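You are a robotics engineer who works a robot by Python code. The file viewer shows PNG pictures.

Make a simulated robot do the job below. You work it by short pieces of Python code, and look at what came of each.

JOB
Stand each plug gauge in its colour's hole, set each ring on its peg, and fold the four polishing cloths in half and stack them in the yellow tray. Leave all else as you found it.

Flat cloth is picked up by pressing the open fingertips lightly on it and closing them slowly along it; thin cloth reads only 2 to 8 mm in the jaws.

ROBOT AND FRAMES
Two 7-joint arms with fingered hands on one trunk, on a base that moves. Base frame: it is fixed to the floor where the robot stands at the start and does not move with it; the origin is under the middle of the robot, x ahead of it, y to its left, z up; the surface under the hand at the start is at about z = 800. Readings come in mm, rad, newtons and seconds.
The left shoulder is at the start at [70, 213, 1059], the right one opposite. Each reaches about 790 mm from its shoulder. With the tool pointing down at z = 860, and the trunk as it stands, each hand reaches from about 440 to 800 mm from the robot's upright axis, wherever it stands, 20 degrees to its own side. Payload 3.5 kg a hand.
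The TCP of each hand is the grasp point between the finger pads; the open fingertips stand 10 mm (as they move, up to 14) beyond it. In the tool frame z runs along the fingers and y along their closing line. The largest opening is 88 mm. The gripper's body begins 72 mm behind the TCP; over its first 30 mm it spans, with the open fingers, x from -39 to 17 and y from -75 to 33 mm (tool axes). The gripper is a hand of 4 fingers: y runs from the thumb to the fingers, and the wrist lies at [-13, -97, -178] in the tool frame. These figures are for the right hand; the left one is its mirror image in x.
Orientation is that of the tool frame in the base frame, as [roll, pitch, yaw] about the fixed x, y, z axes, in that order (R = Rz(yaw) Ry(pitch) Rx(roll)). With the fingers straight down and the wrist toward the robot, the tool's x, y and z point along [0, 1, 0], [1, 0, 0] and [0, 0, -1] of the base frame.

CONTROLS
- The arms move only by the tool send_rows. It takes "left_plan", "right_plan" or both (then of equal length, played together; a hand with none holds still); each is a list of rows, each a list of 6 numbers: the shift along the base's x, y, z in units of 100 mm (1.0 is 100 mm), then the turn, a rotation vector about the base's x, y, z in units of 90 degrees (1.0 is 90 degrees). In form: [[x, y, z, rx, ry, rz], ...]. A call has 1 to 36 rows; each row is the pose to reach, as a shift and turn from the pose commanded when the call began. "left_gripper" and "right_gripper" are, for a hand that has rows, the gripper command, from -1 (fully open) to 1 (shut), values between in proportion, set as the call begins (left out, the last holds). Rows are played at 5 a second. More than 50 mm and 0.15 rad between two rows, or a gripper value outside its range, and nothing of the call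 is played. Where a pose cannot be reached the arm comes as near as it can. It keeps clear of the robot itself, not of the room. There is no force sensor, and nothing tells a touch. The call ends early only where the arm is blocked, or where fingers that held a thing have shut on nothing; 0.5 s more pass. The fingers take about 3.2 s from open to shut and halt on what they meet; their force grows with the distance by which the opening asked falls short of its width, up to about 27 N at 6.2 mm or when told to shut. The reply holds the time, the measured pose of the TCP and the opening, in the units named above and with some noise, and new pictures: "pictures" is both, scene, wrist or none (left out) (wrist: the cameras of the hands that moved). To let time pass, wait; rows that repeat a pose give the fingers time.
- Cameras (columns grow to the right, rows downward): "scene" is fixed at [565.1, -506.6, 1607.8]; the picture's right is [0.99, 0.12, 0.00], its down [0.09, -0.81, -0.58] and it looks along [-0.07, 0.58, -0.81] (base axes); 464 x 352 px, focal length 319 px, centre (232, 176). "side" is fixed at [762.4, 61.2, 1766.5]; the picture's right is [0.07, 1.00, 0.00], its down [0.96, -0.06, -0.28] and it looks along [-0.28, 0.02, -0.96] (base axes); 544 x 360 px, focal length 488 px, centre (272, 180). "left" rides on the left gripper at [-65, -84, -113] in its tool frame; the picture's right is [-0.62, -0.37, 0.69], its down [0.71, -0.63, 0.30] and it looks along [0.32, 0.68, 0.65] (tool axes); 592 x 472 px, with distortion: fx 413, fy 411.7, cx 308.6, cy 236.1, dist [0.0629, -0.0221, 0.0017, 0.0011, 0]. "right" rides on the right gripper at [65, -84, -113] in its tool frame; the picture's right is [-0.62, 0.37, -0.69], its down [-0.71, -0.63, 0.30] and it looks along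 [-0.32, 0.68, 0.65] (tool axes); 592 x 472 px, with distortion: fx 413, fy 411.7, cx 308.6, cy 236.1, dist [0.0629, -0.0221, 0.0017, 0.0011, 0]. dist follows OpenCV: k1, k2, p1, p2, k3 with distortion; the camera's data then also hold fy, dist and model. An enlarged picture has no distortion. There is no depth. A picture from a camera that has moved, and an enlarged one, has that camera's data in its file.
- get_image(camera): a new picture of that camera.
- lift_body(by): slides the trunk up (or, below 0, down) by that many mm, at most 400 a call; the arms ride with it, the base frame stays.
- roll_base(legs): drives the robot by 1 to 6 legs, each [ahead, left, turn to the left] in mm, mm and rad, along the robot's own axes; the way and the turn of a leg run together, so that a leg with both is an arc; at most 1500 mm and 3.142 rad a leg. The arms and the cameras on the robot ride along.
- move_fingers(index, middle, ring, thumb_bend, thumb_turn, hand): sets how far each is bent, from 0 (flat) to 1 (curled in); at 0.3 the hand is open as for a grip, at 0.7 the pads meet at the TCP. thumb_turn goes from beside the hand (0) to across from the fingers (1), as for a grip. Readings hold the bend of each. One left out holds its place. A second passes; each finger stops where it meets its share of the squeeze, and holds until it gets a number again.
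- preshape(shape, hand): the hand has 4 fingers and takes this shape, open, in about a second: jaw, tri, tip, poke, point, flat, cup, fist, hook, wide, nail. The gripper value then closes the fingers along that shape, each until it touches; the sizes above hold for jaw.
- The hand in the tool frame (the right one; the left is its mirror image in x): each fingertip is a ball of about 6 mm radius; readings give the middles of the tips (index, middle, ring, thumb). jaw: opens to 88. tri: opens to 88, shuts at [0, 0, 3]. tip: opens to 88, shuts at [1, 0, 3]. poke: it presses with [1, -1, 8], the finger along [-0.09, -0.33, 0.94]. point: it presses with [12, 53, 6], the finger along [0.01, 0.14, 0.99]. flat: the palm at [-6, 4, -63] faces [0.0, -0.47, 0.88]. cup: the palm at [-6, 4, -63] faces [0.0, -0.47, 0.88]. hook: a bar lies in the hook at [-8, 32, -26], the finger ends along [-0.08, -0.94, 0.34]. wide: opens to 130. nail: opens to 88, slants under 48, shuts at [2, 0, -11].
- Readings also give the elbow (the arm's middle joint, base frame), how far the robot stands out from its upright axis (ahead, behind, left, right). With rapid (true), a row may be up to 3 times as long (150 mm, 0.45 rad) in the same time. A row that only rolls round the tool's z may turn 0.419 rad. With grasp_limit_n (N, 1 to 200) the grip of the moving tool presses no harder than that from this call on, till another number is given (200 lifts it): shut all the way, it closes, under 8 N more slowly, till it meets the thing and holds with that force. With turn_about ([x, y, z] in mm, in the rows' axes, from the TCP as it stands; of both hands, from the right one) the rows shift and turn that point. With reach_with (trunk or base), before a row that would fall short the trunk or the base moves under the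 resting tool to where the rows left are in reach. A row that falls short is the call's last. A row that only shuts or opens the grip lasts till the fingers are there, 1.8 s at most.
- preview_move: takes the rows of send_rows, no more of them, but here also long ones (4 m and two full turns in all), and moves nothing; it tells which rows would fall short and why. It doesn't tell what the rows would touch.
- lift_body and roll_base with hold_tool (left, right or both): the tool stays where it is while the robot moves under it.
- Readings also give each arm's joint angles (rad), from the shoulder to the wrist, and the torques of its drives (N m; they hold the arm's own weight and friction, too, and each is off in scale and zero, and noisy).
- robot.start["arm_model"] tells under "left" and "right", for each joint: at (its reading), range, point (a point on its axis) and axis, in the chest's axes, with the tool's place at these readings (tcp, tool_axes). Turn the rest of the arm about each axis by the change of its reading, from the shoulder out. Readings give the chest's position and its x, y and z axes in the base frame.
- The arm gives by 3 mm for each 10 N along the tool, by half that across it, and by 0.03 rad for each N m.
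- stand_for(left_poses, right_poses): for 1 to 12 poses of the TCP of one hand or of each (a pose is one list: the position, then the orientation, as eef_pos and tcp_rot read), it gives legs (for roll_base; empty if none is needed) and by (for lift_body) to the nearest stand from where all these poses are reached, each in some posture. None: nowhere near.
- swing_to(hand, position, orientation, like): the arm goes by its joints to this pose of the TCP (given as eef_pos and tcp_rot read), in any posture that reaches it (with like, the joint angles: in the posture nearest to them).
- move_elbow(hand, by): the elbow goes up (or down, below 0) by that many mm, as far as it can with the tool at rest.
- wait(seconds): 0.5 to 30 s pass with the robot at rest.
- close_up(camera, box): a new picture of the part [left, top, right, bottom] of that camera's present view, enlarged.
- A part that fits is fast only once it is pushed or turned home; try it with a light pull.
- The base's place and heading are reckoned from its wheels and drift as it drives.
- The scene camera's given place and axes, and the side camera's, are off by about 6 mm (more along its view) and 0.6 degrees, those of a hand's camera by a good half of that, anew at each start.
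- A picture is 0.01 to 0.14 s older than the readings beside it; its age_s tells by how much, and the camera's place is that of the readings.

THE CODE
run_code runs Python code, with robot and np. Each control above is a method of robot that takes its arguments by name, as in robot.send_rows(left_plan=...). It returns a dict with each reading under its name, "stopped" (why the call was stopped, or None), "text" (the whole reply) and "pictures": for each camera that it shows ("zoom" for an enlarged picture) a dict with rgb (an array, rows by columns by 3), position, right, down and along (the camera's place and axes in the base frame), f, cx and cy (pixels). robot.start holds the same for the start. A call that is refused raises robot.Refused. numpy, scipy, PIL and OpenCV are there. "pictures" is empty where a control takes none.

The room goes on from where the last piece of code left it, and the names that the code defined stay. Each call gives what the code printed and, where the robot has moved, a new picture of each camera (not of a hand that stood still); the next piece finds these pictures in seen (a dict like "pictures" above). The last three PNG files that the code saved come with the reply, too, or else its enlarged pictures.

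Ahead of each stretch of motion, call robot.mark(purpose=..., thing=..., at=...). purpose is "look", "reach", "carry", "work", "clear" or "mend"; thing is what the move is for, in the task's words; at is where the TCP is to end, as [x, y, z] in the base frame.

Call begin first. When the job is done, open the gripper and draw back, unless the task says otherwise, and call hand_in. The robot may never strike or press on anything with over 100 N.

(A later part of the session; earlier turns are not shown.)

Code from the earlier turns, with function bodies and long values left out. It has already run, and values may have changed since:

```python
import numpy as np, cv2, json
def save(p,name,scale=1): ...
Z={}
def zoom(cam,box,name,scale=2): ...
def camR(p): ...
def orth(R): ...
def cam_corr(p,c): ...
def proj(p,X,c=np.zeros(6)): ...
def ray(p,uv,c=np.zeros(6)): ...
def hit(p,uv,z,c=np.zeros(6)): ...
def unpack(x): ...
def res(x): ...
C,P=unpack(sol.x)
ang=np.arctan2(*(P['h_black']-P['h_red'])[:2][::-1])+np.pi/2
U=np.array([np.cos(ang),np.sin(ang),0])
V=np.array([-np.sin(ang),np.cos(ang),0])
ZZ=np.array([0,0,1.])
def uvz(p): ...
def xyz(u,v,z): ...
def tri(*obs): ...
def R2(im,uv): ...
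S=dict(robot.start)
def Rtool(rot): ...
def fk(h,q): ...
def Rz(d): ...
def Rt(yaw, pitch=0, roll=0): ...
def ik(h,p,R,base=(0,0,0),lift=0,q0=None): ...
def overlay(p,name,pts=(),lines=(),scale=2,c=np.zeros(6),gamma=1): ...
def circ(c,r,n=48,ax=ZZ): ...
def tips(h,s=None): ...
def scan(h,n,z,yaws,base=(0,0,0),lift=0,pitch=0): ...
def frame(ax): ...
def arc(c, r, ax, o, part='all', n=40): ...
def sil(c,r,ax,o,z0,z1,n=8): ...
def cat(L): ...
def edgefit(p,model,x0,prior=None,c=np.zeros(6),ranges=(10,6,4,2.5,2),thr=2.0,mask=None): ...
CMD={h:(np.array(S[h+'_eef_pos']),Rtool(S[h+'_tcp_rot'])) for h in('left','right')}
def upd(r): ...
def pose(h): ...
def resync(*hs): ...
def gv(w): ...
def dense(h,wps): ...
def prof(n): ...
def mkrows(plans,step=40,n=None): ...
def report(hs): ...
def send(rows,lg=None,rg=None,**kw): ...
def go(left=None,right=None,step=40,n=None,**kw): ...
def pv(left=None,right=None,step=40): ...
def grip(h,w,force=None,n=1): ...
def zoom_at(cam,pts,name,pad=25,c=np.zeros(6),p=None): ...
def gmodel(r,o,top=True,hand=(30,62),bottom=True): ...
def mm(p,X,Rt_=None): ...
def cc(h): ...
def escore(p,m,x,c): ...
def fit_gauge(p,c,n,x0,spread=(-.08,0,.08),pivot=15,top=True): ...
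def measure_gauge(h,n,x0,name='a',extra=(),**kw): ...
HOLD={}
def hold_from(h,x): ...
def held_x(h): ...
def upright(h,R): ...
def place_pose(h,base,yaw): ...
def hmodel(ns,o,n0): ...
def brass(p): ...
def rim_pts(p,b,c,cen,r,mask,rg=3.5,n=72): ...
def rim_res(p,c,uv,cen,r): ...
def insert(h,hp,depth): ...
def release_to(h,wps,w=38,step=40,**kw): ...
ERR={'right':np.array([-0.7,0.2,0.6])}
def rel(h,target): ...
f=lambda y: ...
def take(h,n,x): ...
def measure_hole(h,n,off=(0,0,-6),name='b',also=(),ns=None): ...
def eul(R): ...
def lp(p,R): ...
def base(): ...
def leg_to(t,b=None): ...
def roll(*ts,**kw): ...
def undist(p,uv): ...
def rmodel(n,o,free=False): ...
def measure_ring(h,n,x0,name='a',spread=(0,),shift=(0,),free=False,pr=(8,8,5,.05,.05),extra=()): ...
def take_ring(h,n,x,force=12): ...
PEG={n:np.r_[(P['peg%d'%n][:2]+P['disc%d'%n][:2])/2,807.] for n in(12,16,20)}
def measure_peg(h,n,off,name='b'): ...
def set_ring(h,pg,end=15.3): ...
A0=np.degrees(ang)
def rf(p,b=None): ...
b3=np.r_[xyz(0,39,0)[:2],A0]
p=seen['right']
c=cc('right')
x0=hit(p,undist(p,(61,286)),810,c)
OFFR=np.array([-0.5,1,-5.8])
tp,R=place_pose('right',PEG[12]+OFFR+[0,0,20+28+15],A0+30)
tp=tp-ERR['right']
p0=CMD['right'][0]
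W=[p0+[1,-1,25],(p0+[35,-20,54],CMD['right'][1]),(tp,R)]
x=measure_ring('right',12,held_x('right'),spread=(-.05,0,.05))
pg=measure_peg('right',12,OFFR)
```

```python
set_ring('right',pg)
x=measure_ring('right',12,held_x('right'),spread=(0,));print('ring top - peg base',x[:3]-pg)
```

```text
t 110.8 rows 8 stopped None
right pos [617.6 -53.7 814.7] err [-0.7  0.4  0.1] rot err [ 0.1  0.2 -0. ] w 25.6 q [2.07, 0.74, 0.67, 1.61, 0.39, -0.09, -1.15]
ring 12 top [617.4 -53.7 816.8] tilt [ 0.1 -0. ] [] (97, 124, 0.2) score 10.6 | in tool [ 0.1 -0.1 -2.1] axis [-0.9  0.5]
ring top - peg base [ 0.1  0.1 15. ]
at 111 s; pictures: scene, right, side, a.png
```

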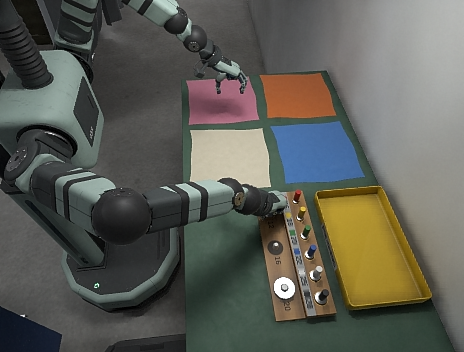

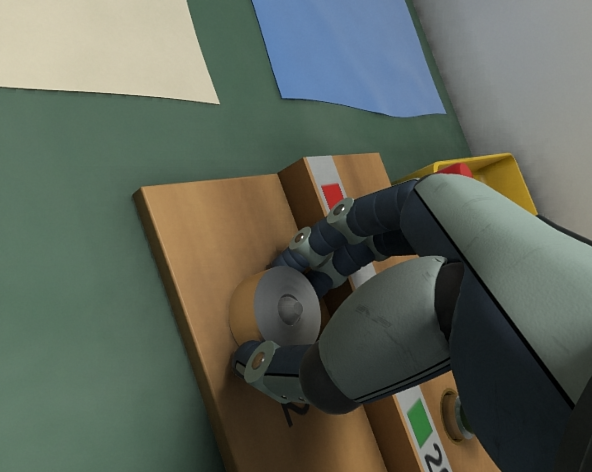

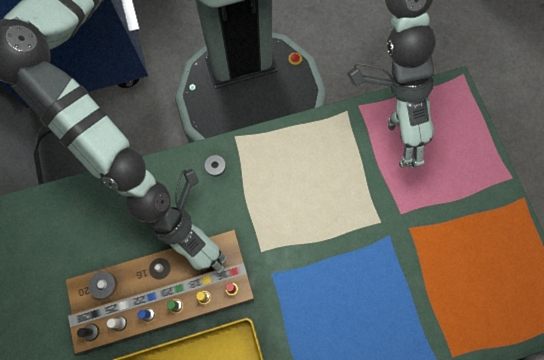

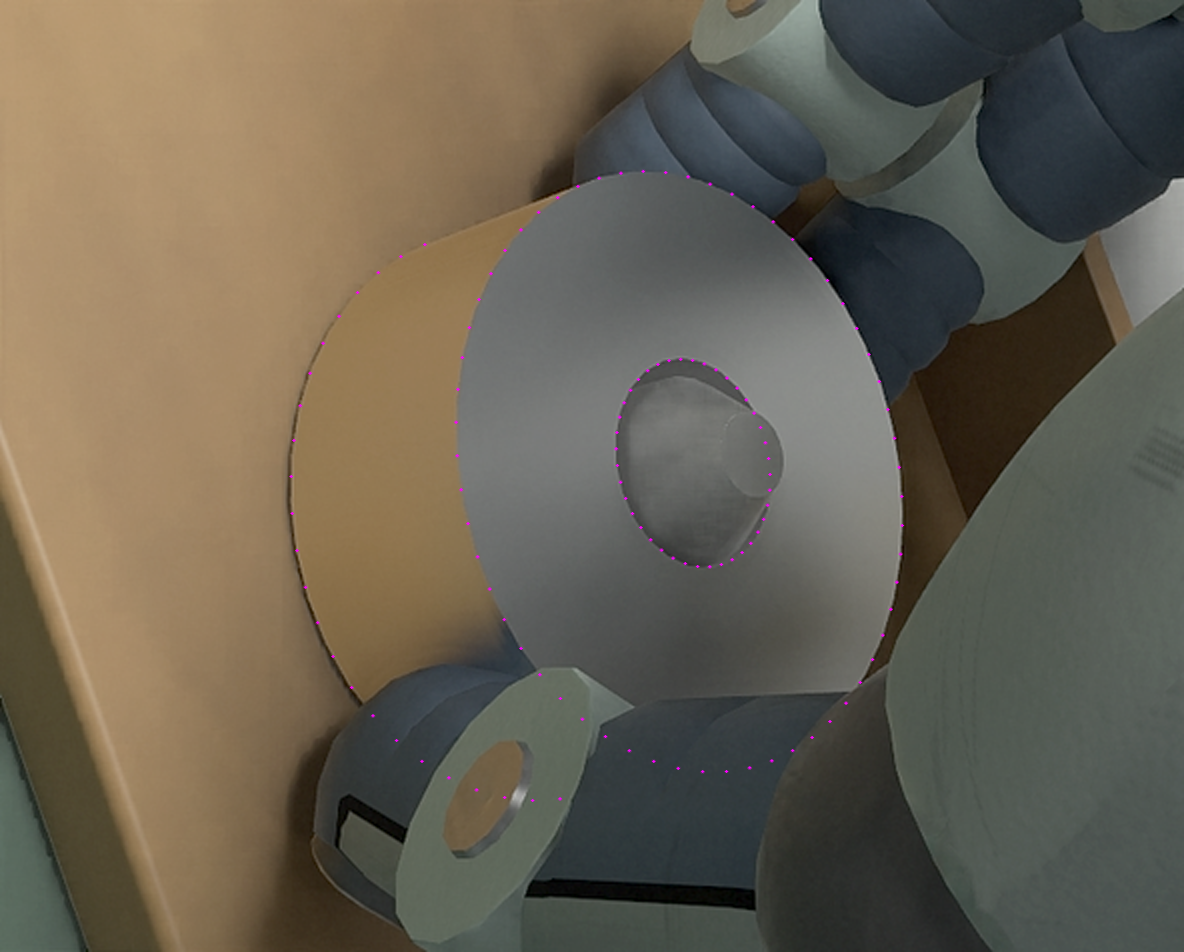

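```python
robot.mark(purpose='clear',thing='12 mm ring',at=(CMD['right'][0]+[0,0,35]).tolist())
grip('right',40)
R=Rt(A0+42);p0=CMD['right'][0];rb=np.r_[P['ring16'][:2]+[-0.5,0.8],809];tp=rb+[0,0,32]
W=[(p0+[-1,0,28],CMD['right'][1]),(p0+[-35,2,50],CMD['right'][1]),(tp+[25,-2,18],R),(tp,R)]
pv(right=W+[tp-[0,0,36]])
robot.mark(purpose='reach',thing='16 mm ring',at=[*tp[:2],806])
go(right=W,step=42,rg=62)
x=measure_ring('right',16,np.r_[rb,0,0],free=True,shift=(-3,0,3),pr=(8,8,5,.01,.01))
```

```text
t 112.5 rows 1 stopped None
right pos [614.7 -56.  814.4] err [-3.6 -1.9 -0.2] rot err [ 0.   0.3 -0. ] w 39.6 q [2.07, 0.74, 0.67, 1.61, 0.39, -0.09, -1.15]
[[7.5, 26.1, 4.5], [-6.2, 22.9, 1.9], [-20.3, -5.9, -46.9], [-0.1, -26.8, 1.9]] [0.51, 0.55, 0.95, 0.52, 1.0]
every row is in reach
right fingertips at the last pose, as now bent (base frame): [[445.0, -10.0, 801.0], [455.0, -21.0, 803.0], [450.0, -53.0, 852.0], [421.0, -58.0, 803.0]]
t 114.6 rows 8 stopped None
right pos [435.7 -36.  842.1] err [-1.2  0.4  1.1] rot err [ 0.2 -0.1  0.1] w 61.5 q [2.39, 0.99, 0.61, 2.33, 0.54, 0.14, -1.13]
ring 16 top [436.1 -36.  809.4] tilt [0.4 0. ] [-0. -0.] (120, 124, 0.22) score 12.8 | in tool [-0.3  0.1 32.7] axis [-0.3  0.4]
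at 115 s; pictures: scene, right, side, a.png
```

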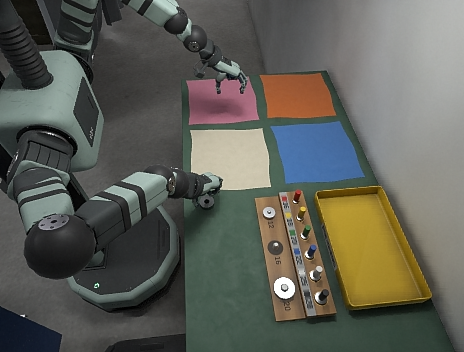

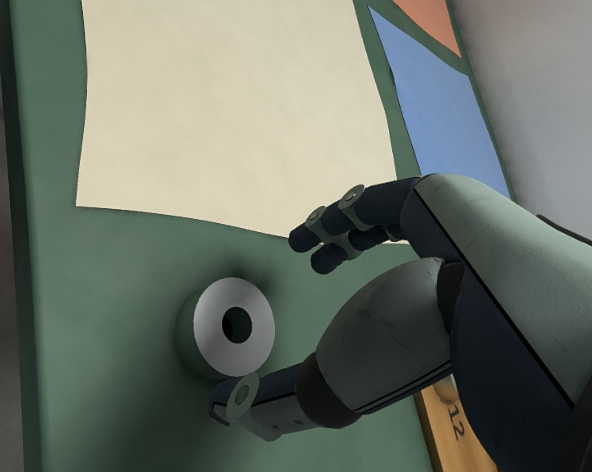

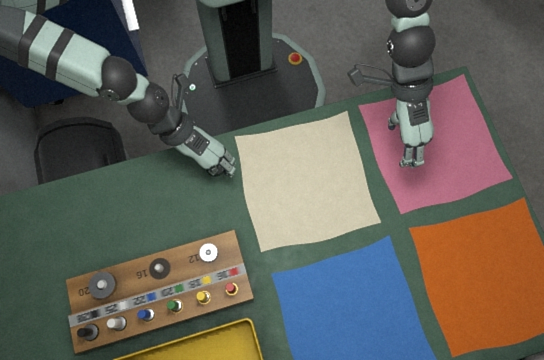

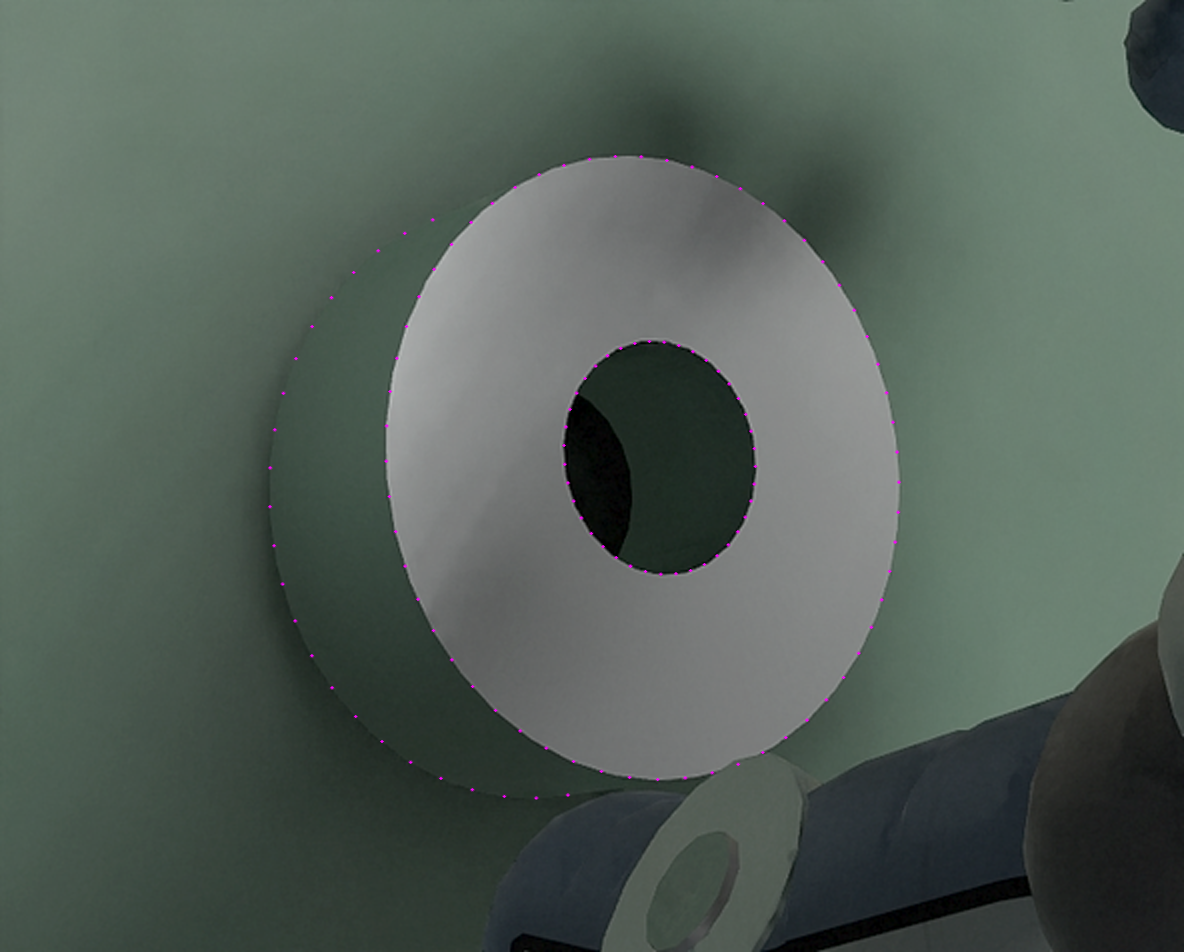

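```python
p=zoom('side',[60,220,260,356],'chk');o=cam_corr(p,C['side'])[0]
xx,q=edgefit(p,lambda x:arc(np.r_[x[:2],807.],x[2],ZZ,o),[*PEG[16][:2],21],c=C['side'],ranges=(6,3,2));print('disc16 now',xx.round(2).tolist(),'was 640.5 -152.51')
ERR['right']=np.array([-0.8,0.3,0.5])
x=take_ring('right',16,x,force=10)
assert 28<S['right_grip_width']<44 and abs(HOLD['right'][0][2]+3)<3
OFFR=np.array([-1,1.4,-5.3])
tp,R=place_pose('right',PEG[16]+OFFR+[0,0,20+30+15],A0+62);tp=tp-ERR['right']
p0=CMD['right'][0]
W=[p0+[1,-1,25],(p0+[50,-30,56],CMD['right'][1]),(tp,R)]
rows=mkrows({'right':W+[tp-[0,0,52]]});t=robot.preview_move(right_plan=rows['right'].tolist())['text'];print(t);assert 'every row is in reach' in t
robot.mark(purpose='carry',thing='16 mm ring',at=(tp-[0,0,50]).tolist())
go(right=W,step=38)
x=measure_ring('right',16,held_x('right'),spread=(-.05,0,.05));hold_from('right',x)
pg=measure_peg('right',16,OFFR)
```

```text
chk 1291.1 568.5 -105.9 (360, 544, 3)
disc16 now [640.54, -152.51, 20.87] was 640.5 -152.51
t 115.7 rows 4 stopped None
right pos [436.4 -36.7 806.8] err [-0.4  0.5  1.2] rot err [ 0.2 -0.1  0.1] w 61.5 q [2.27, 0.98, 0.58, 2.3, 0.44, 0.22, -1.21]
t 117.8 rows 1 stopped None
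right pos [436.1 -36.2 807.2] err [-0.7  1.   1.6] rot err [ 0.1 -0.1  0.1] w 33.9 q [2.27, 0.98, 0.58, 2.3, 0.45, 0.22, -1.21]
[[8.2, 21.1, 4.0], [-7.8, 20.4, 2.8], [-20.6, -5.9, -50.1], [-1.1, -28.9, 2.2]] [0.56, 0.57, 0.98, 0.53, 1.0]
ring 16 top [435.2 -37.4 809.5] tilt [ 0.4 -0. ] [] (101, 124, 0.19) score 10.8 | in tool [ 0.  -1.5 -2.3] axis [-0.4  0.3]
every row is in reach
right fingertips at the last pose, as now bent (base frame): [[638.0, -127.0, 808.0], [652.0, -131.0, 810.0], [658.0, -161.0, 862.0], [634.0, -176.0, 810.0]]
t 120.5 rows 10 stopped None
right pos [ 640.6 -149.2  864.1] err [-0.2  0.5  0.2] rot err [-0.1 -0.   0. ] w 32.0 q [2.09, 0.76, 0.55, 1.14, 0.31, -0.9, -1.75]
ring 16 top [ 641.7 -151.3  864.4] tilt [ 0.1 -0.2] [] (100, 124, 0.19) score 11.1 | in tool [-1.6 -1.8 -0.3] axis [-0.5  0.1]
peg [ 639.5 -151.   802.     7.4] off [-1.   1.3 -5. ] (104, 126, 0.24) ring top - peg base [ 2.2 -0.4 62.4]
at 120 s; pictures: scene, right, side, chk.png, a.png, b.png
```

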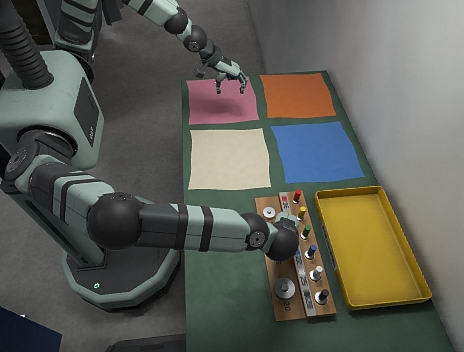

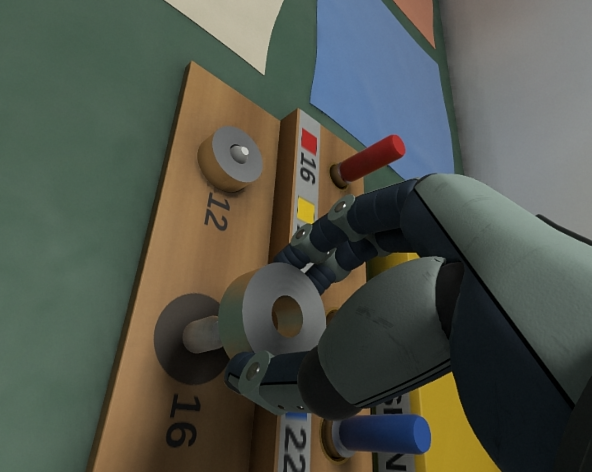

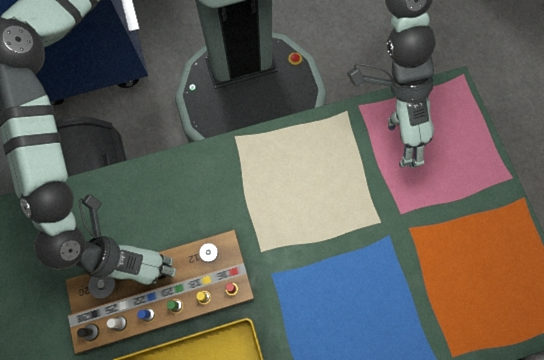

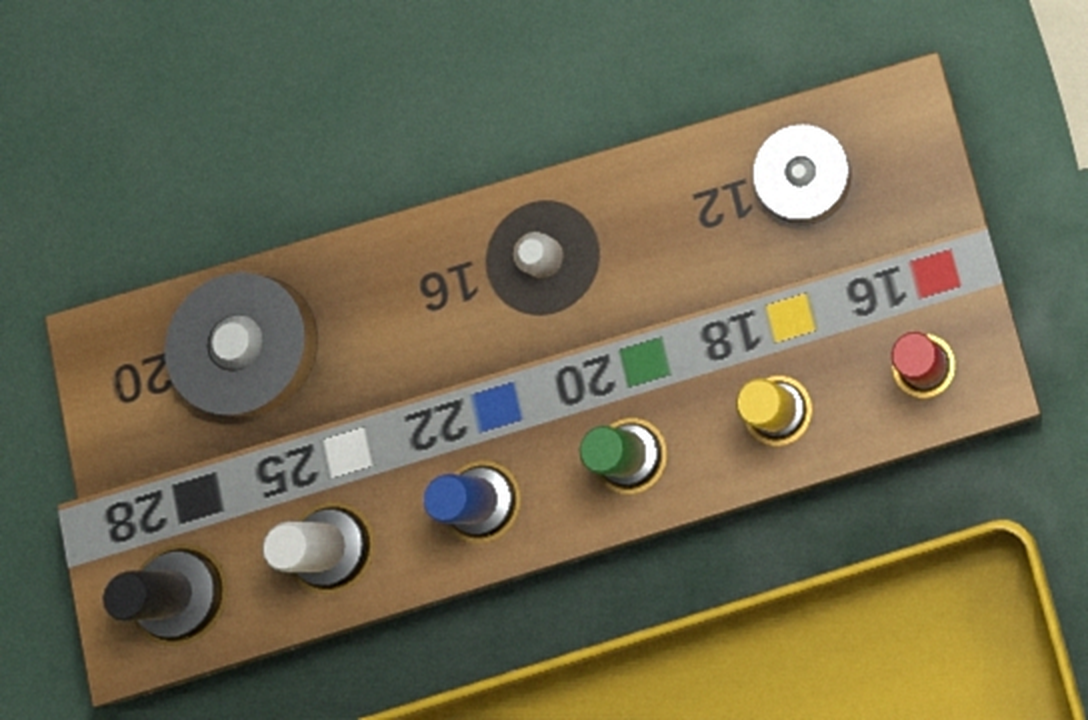

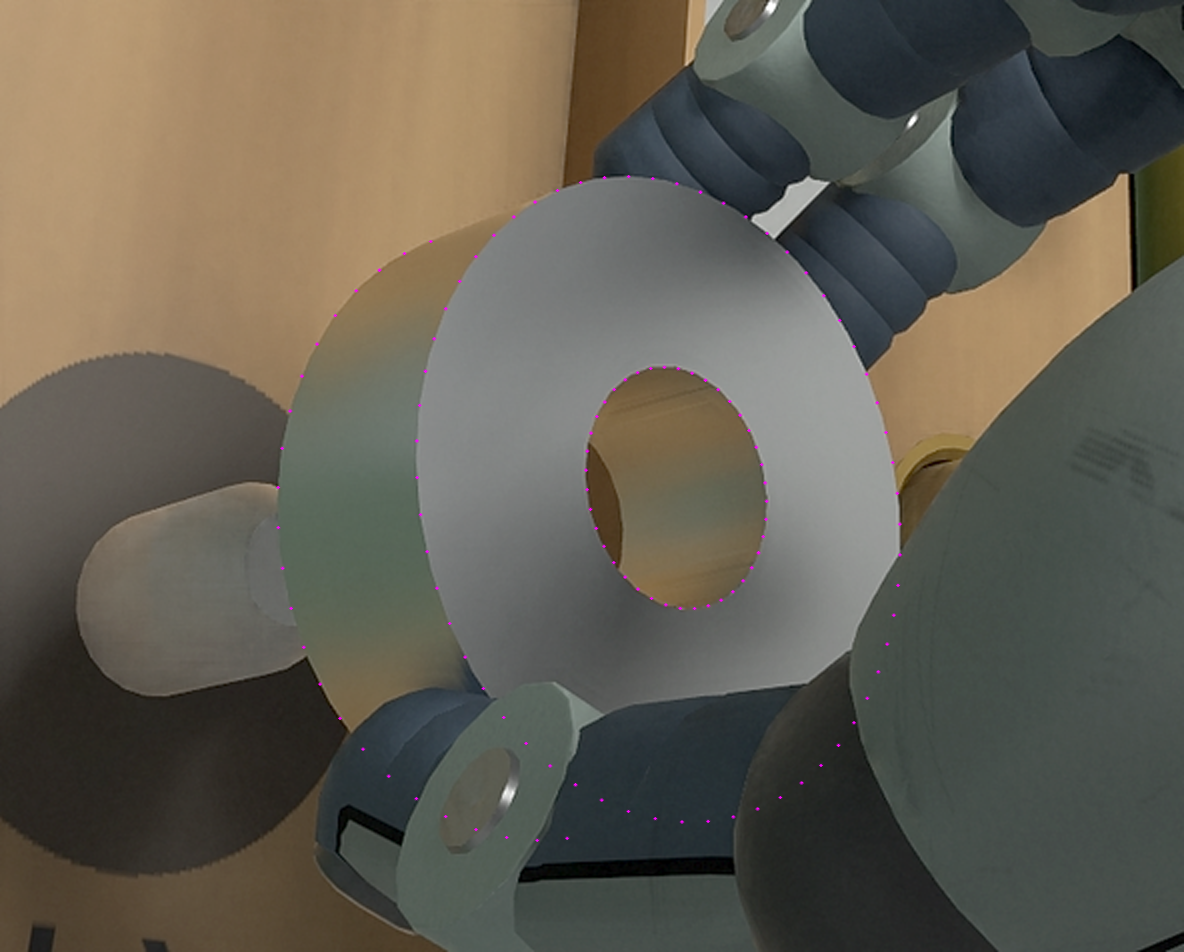

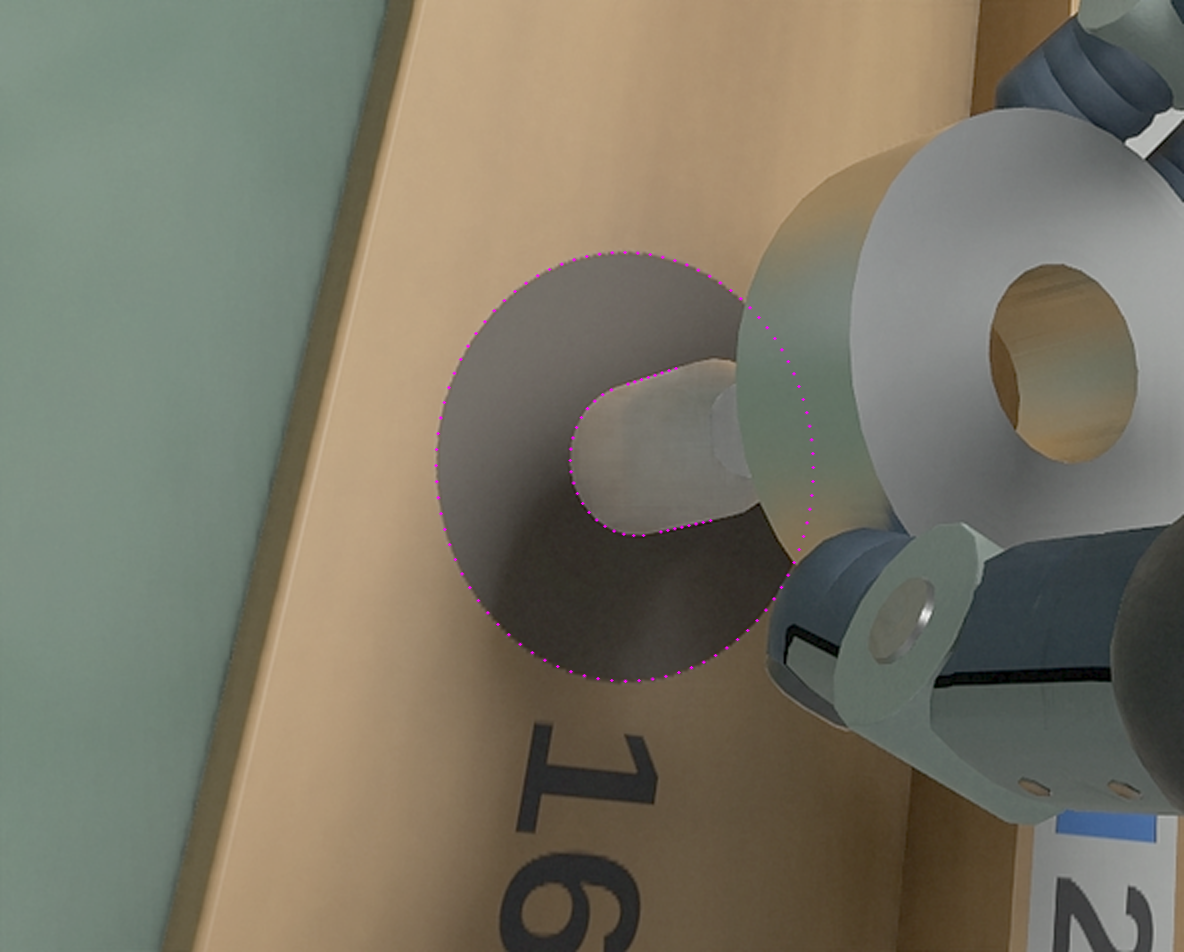

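```python
set_ring('right',pg,end=15.6)
x=measure_ring('right',16,held_x('right'),spread=(0,),shift=(-1.5,0,1.5));print('ring top - peg base',x[:3]-pg)
```

```text
t 122.5 rows 8 stopped None
right pos [ 638.  -148.7  817.2] err [-0.9  0.5  0.3] rot err [0.1 0.1 0. ] w 31.5 q [1.98, 0.77, 0.56, 1.14, 0.24, -0.83, -1.75]
ring 16 top [ 639.4 -150.7  817.3] tilt [-0.8  0.1] [] (98, 124, 0.22) score 10.5 | in tool [-1.9 -1.6 -0.1] axis [0.4 0.1]
ring top - peg base [-0.1  0.3 15.3]
at 122 s; pictures: scene, right, side, a.png
```

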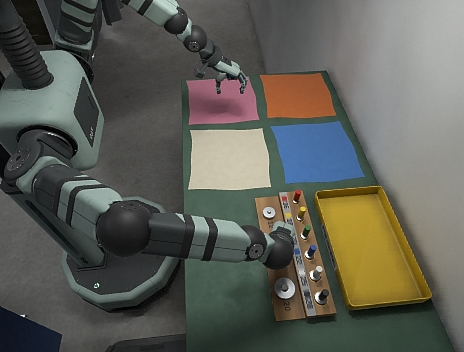

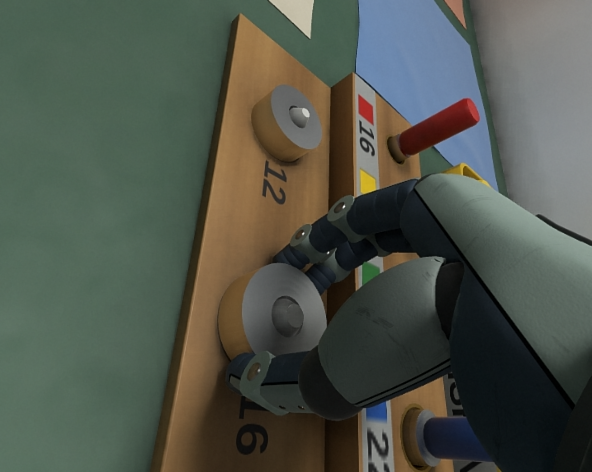

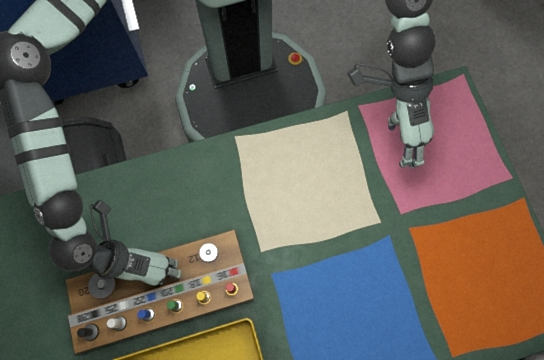

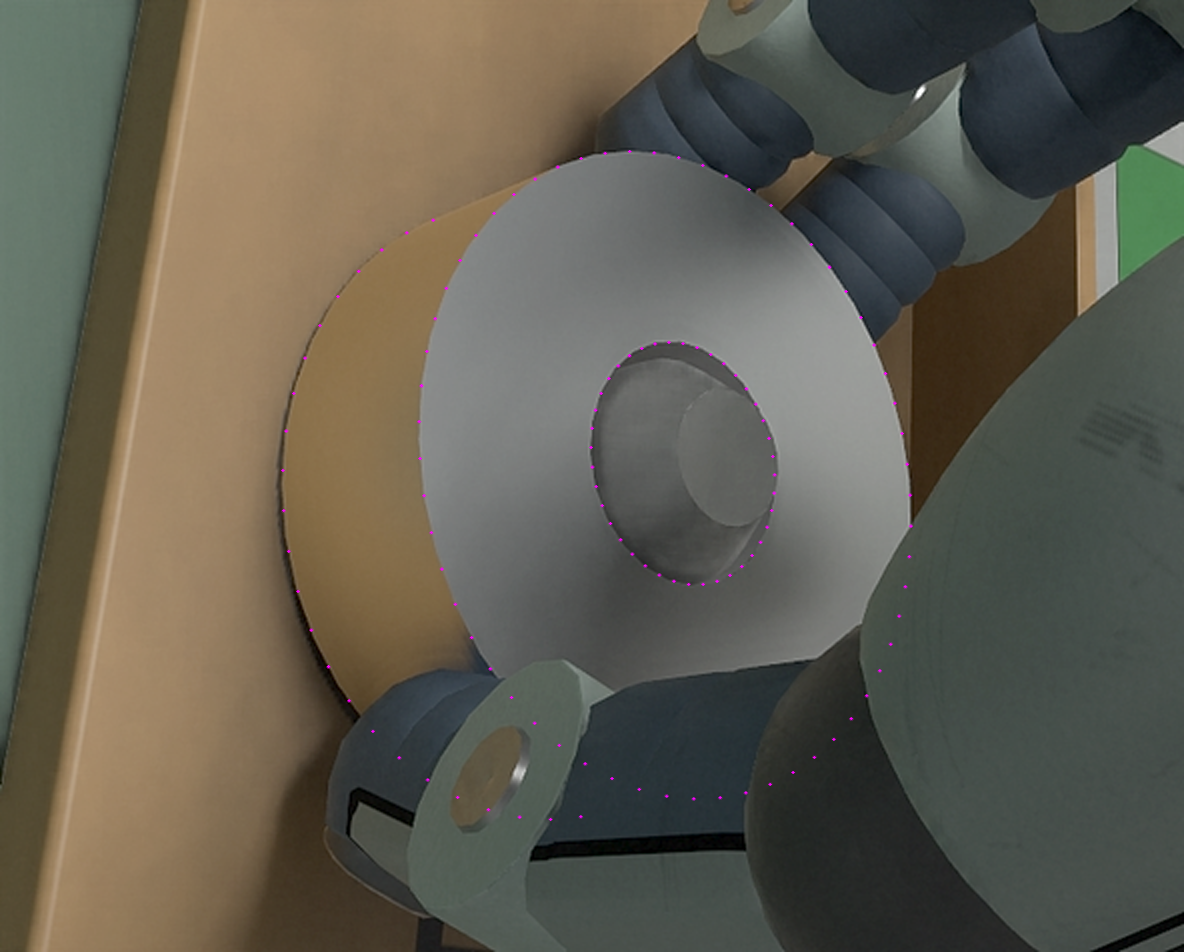

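```python
def topview(p,c,z,ur,vr,s=2,gamma=1):
    # rows: u descending (far at top); columns: v descending (left at left)
    us=np.arange(ur[1],ur[0],-1/s);vs=np.arange(vr[1],vr[0],-1/s)
    X=us[:,None,None]*U+vs[None,:,None]*V+z*ZZ;uv=(proj(p,X,c)-0.5).astype(np.float32)
    im=cv2.remap(np.asarray(p['rgb']).astype(np.uint8),uv[...,0],uv[...,1],cv2.INTER_CUBIC)
    return ((im/255.)**gamma*255).astype(np.uint8)
def grid(im,ur,vr,s=2,d=50):
    im=im.copy()
    for u in range(int(np.ceil(ur[0]/d)*d),int(ur[1]),d):
        y=int((ur[1]-u)*s);im[y,::4]=255;cv2.putText(im,str(u),(2,y-2),0,0.4,(255,255,255),1)
    for v in range(int(np.ceil(vr[0]/d)*d),int(vr[1]),d):
        x=min(int((vr[1]-v)*s),im.shape[1]-1);im[::4,x]=255;cv2.putText(im,str(v),(x+2,12),0,0.4,(255,255,255),1)
    return im
p=zoom('scene',[180,60,380,200],'c6');ur,vr=(340,960),(-130,480)
save(grid(topview(p,C['scene'],800.8,ur,vr,1.6),ur,vr,1.6),'c6.png')
p=zoom('scene',[300,175,445,320],'c7');p2=zoom('side',[190,290,290,360],'s8')
CL={}
for n in('cream','blue','pink','orange'):
    k={c_:uvz(P[n+'_'+c_]) for c_ in('nl','nr','fl','fr') if n+'_'+c_ in P}
    if n=='blue':k['fr']=uvz(hit(Z['c6'],np.array((857,569))/2,800.5,C['scene']))
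    if n=='orange':k['fl']=uvz(hit(Z['c6'],np.array((653,88))/2,800.5,C['scene']))
    CL[n]=k;print(n,{a:b[:2].round(0).tolist() for a,b in k.items()},'mid L',(k['nl']+k['fl'])[:2]/2,'mid R',(k['nr']+k['fr'])[:2]/2)
TV=-301
def worst(b,lift=0):
    e=0
    for u,z,pt in((890,960,20),(890,905,20),(795,815,8),(795,900,0)):
        for h,sg in(('left',1),('right',-1)):
            e=max(e,ik(h,xyz(u,TV+sg*95,z),Rt(A0,pt),(*xyz(b[0],b[1],0)[:2],A0+b[2]),lift,q0=[2.1,0,0,1.1,0,-.2,0])[0])
    return e
for u in(130,170,210):
    for v in(-70,-100):
        print(u,v,[(hd,round(worst((u,v,hd)))) for hd in(-5,-10,-15,-20)])
```

```text
c6 740.9 120.6 282.7 (352, 464, 3)
c7 775.3 -99.2 2.4 (352, 464, 3)
s8 2508.4 436.6 -565.7 (360, 544, 3)
cream {'nl': [378.0, 171.0], 'nr': [364.0, -77.0], 'fl': [628.0, 155.0], 'fr': [615.0, -93.0]} mid L [502.8 163.1] mid R [489.8 -85.3]
blue {'nl': [657.0, 162.0], 'nr': [662.0, -87.0], 'fl': [908.0, 164.0], 'fr': [912.0, -85.0]} mid L [782.8 162.9] mid R [787.1 -85.8]
pink {'nl': [368.0, 446.0], 'nr': [373.0, 198.0], 'fl': [619.0, 449.0], 'fr': [624.0, 199.0]} mid L [493.6 447.5] mid R [498.3 198.7]
orange {'nl': [664.0, 454.0], 'nr': [655.0, 204.0], 'fr': [906.0, 193.0], 'fl': [916.0, 441.0]} mid L [790.  447.8] mid R [780.5 198.6]
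130 -70 [(-5, 20), (-10, 17), (-15, 11), (-20, 27)]
130 -100 [(-5, 21), (-10, 2), (-15, 7), (-20, 23)]
170 -70 [(-5, 0), (-10, 0), (-15, 0), (-20, 0)]
170 -100 [(-5, 0), (-10, 0), (-15, 0), (-20, 0)]
210 -70 [(-5, 0), (-10, 0), (-15, 0), (-20, 0)]
210 -100 [(-5, 0), (-10, 0), (-15, 0), (-20, 0)]
at 122 s; pictures: c6.png, c7.png, s8.png
```

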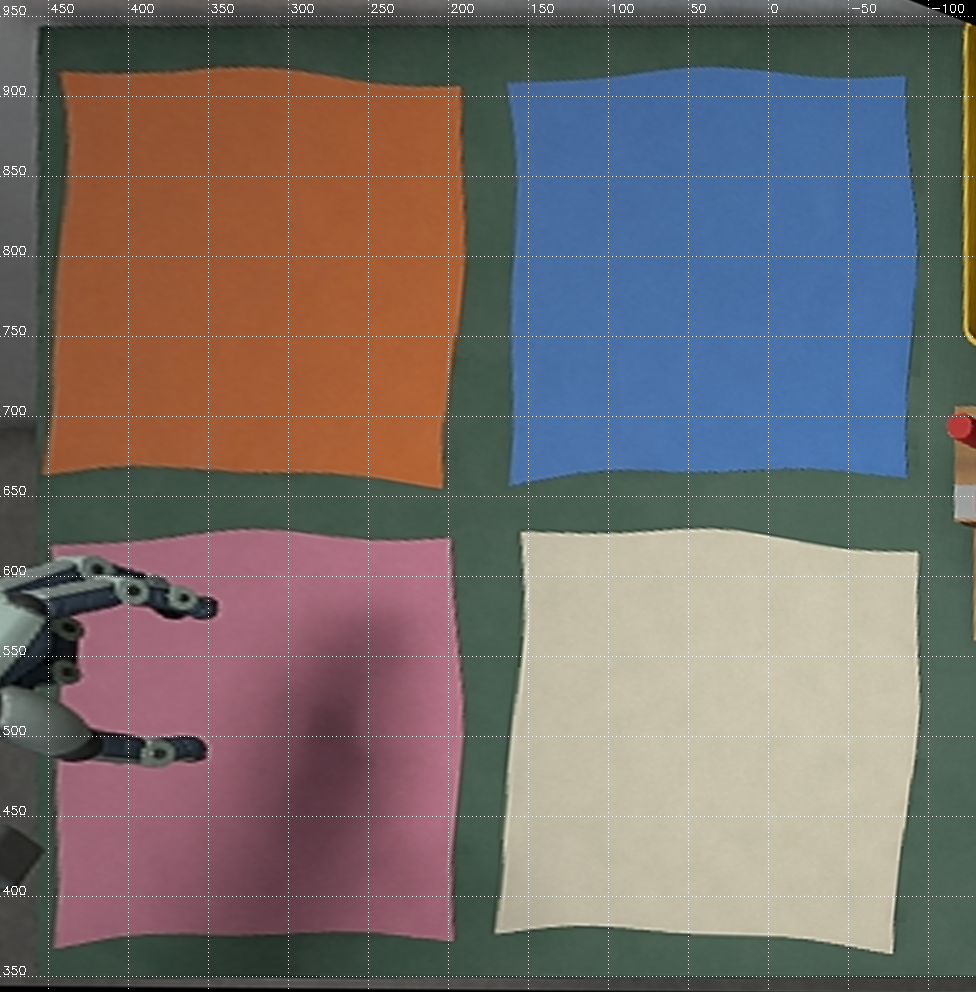

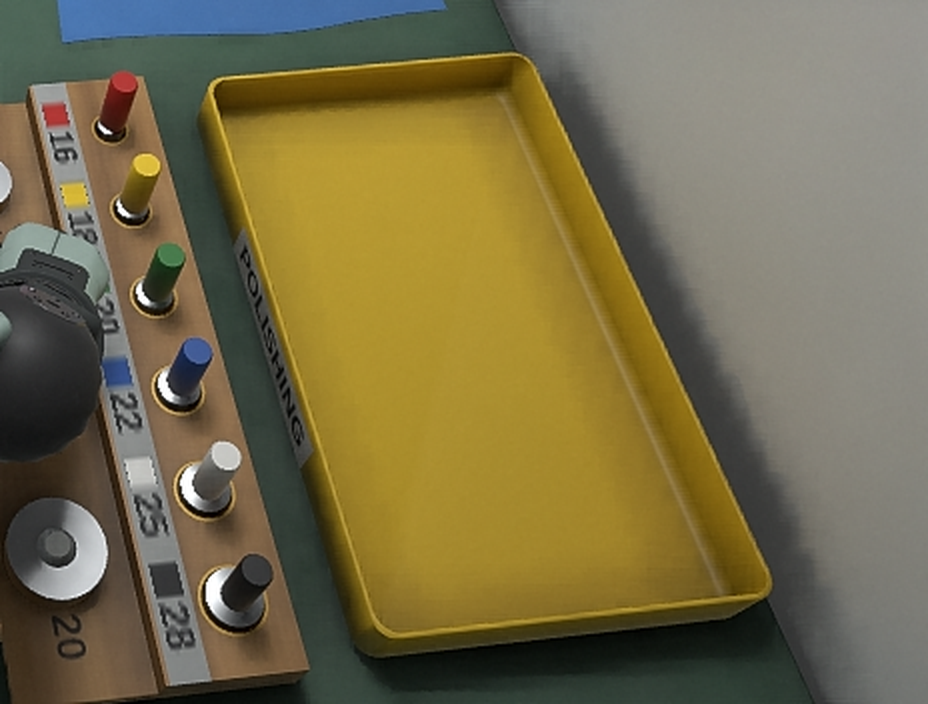

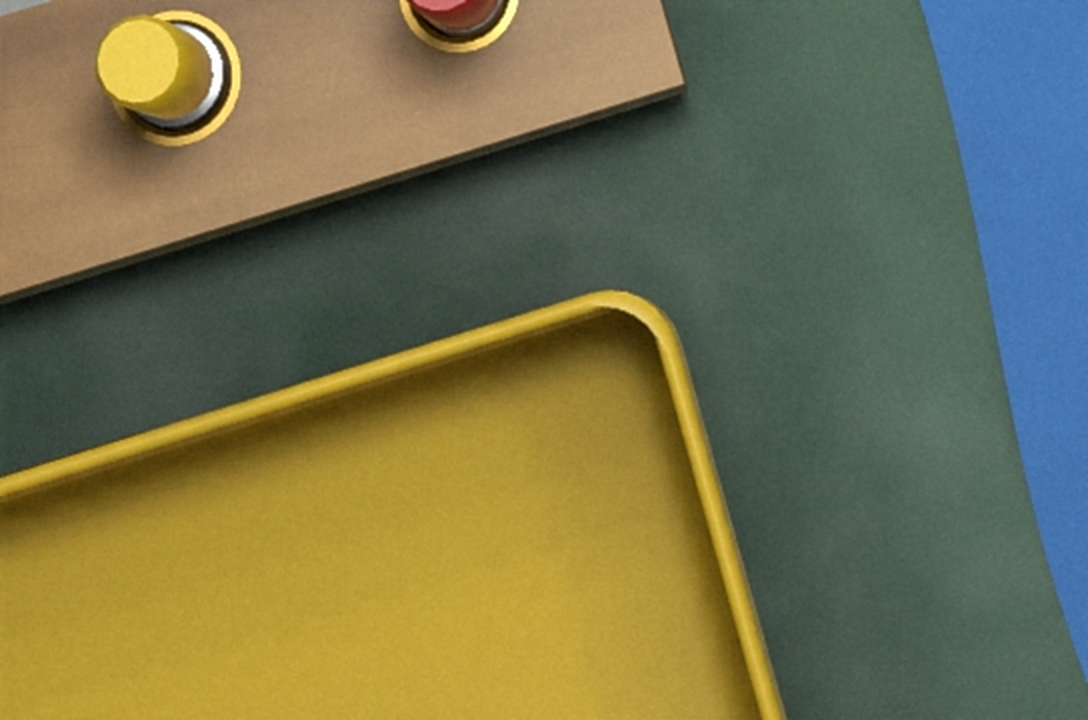

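```python
for z in(828,832,836,840):
    f=lambda im,cam,uv:uvz(hit(Z[im],np.array(uv)/2,z,C[cam]))[:2].round(1).tolist()
    print(z,'side near',f('s8','side',(0,488)),f('s8','side',(560,308)),'left',f('s8','side',(683,385)),f('s8','side',(765,700)))
    print('   scene near',f('c7','scene',(231,160)),f('c7','scene',(372,612)),'left',f('c7','scene',(240,77)),f('c7','scene',(500,56)),'far',f('c7','scene',(541,80)),f('c7','scene',(764,565)),'right',f('c7','scene',(410,635)),f('c7','scene',(745,596)))
for uv in[(505,97),(722,592),(225,115)]:print('floor',uvz(hit(Z['c7'],np.array(uv)/2,803,C['scene'])))
for uv in[(497,5),(812,700)]:print('edge',uvz(hit(Z['c7'],np.array(uv)/2,800,C['scene'])))
def pinch_poses(n,half=93,du=3.0):
    k=CL[n];L=(k['nl']+k['fl'])/2;Rr=(k['nr']+k['fr'])/2;m=(L+Rr)/2;d=(L-Rr);d[2]=0;d/=np.linalg.norm(d)
    yaw=A0+np.degrees(np.arctan2(-d[0],d[1]));m=m+[du,-1.5,0]
    return {'left':xyz(*(m+d*half)[:2],0),'right':xyz(*(m-d*half)[:2],0)},yaw
for half in(100,93,85):
    pp,yaw=pinch_poses('cream',half);R=Rt(yaw);p0=CMD['right'][0];print(half,pp,yaw)
    pv(right=[(p0+[0,0,30],CMD['right'][1]),(p0+[-30,25,65],CMD['right'][1]),(pp['right']+[0,0,860],R),pp['right']+[0,0,805],pp['right']+[0,0,1000]],left=[(pp['left']+[0,0,860],R),pp['left']+[0,0,805],pp['left']+[0,0,1000]],step=60)
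```

```text
828 side near [730.2, -267.8] [729.3, -164.0] left [748.5, -146.5] [803.6, -147.5]
   scene near [734.2, -195.8] [734.9, -448.9] left [754.9, -140.1] [916.2, -141.1] far [934.3, -160.4] [933.9, -447.1] right [749.6, -461.1] [917.8, -460.2]
832 side near [730.3, -267.1] [729.5, -163.8] left [748.5, -146.4] [803.4, -147.4]
   scene near [732.7, -198.1] [733.3, -449.8] left [753.3, -142.6] [913.7, -143.6] far [931.7, -162.8] [931.3, -448.0] right [748.0, -461.9] [915.3, -461.1]
836 side near [730.4, -266.5] [729.6, -163.6] left [748.5, -146.2] [803.2, -147.2]
   scene near [731.1, -200.3] [731.8, -450.7] left [751.6, -145.1] [911.2, -146.1] far [929.2, -165.2] [928.8, -448.9] right [746.3, -462.8] [912.8, -461.9]
840 side near [730.5, -265.8] [729.7, -163.3] left [748.5, -146.1] [803.0, -147.1]
   scene near [729.6, -202.5] [730.2, -451.7] left [750.0, -147.6] [908.8, -148.6] far [926.6, -167.6] [926.2, -449.8] right [744.7, -463.6] [910.3, -462.8]
floor [ 923.5 -155.3  803. ]
floor [ 922.7 -451.9  803. ]
floor [ 748.6 -150.7  803. ]
edge [946.3 -85.  800. ]
edge [ 945.  -504.4  800. ]
100 {'left': array([461.2, 246.3,   0. ]), 'right': array([495.6,  49.2,   0. ])} 9.87813832370297
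every row is in reach
left fingertips at the last pose, as now bent (base frame): [[497.0, 245.0, 997.0], [494.0, 260.0, 997.0], [450.0, 267.0, 1047.0], [424.0, 240.0, 998.0]]
right fingertips at the last pose, as now bent (base frame): [[513.0, 61.0, 996.0], [517.0, 46.0, 997.0], [496.0, 29.0, 1055.0], [468.0, 45.0, 997.0]]
93 {'left': array([462.4, 239.4,   0. ]), 'right': array([494.4,  56.1,   0. ])} 9.87813832370297
every row is in reach
left fingertips at the last pose, as now bent (base frame): [[498.0, 238.0, 997.0], [496.0, 253.0, 997.0], [452.0, 260.0, 1047.0], [425.0, 234.0, 998.0]]
right fingertips at the last pose, as now bent (base frame): [[512.0, 68.0, 996.0], [516.0, 53.0, 997.0], [494.0, 35.0, 1055.0], [467.0, 52.0, 997.0]]
85 {'left': array([463.8, 231.5,   0. ]), 'right': array([493.,  64.,   0.])} 9.87813832370297
every row is in reach
left fingertips at the last pose, as now bent (base frame): [[500.0, 230.0, 997.0], [497.0, 245.0, 997.0], [453.0, 252.0, 1047.0], [426.0, 226.0, 998.0]]
right fingertips at the last pose, as now bent (base frame): [[511.0, 76.0, 996.0], [514.0, 61.0, 997.0], [493.0, 43.0, 1055.0], [466.0, 60.0, 997.0]]
at 122 s; pictures: scene, side
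```

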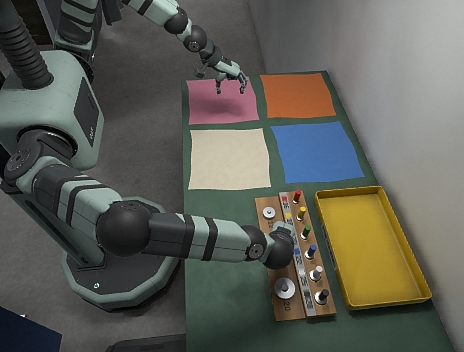

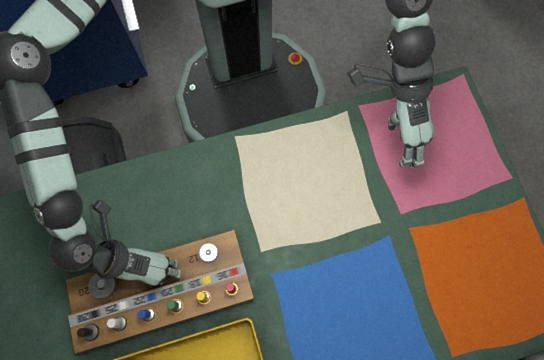

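```python
robot.mark(purpose='clear',thing='16 mm ring',at=(CMD['right'][0]+[-25,15,75]).tolist())
grip('right',48)
pp,yaw=pinch_poses('cream',93);R=Rt(yaw);p0=CMD['right'][0]
go(right=[(p0+[0,0,30],CMD['right'][1]),(p0+[-22,14,62],Rt(A0+54)),(p0+[-70,75,78],Rt(A0+32))],step=40)
robot.mark(purpose='reach',thing='cream polishing cloth',at=(pp['right']+[0,0,805]).tolist())
upd(robot.preshape(shape='jaw',hand='right'));upd(robot.preshape(shape='jaw',hand='left'))
go(right=[(pp['right']+[12,-18,868],R),(pp['right']+[0,1,840],R)],left=[(pp['left']+[0,-5,845],R)],lg=44,rg=44,step=30,n=9,grasp_limit_n=200)
print(S['left_fingertips'],S['right_fingertips'],S['left_joint torques'],S['right_joint torques'])
for h in('left','right'):
    zoom(h,[0,0,592,472],h[0]+'h')
```

```text
t 124.0 rows 1 stopped None
right pos [ 638.7 -149.4  817.2] err [-0.2 -0.2  0.3] rot err [0.1 0.1 0. ] w 49.9 q [1.98, 0.77, 0.56, 1.14, 0.23, -0.84, -1.75]
[[6.7, 29.8, 3.7], [-7.1, 29.9, 3.4], [-21.2, -6.0, -47.1], [0.1, -30.9, 2.8]] [0.47, 0.48, 0.96, 0.46, 1.0]
t 126.0 rows 8 stopped None
right pos [567.9 -74.2 895.2] err [-1.   0.   0.3] rot err [-0.1 -0.3 -0.2] w 49.9 q [2.37, 0.89, 0.66, 1.84, 0.59, -0.16, -1.14]
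t 130.8 rows 11 stopped None
left pos [460.9 235.2 845.4] err [-1.5  0.8  0.4] rot err [-0.   0.1  0.1] w 44.2 q [2.51, -0.17, 0.34, 2.04, 0.24, 0.18, 0.25]
right pos [493.8  58.3 840.9] err [-0.6  1.2  0.9] rot err [ 0.  -0.1  0.3] w 43.4 q [2.2, 0.29, 0.87, 2.06, 0.97, 0.32, 0.15]
[[-4.8, 27.7, 2.9], [9.5, 27.6, 3.7], [23.5, 29.2, -0.8], [0.4, -27.3, 2.4]] [[5.4, 27.2, 3.2], [-9.3, 27.8, 3.2], [-23.4, 27.8, 0.7], [-0.6, -28.1, 1.9]] [12.06, 2.77, 0.22, -3.62, 0.06, 0.4, 0.01] [13.34, 1.05, 4.48, -2.58, 0.06, 0.28, 0.09]
lh 422.7 308.6 238.7 (476, 592, 3)
rh 422.7 308.6 238.7 (476, 592, 3)
at 131 s; pictures: scene, right, left, side, lh.png, rh.png
```

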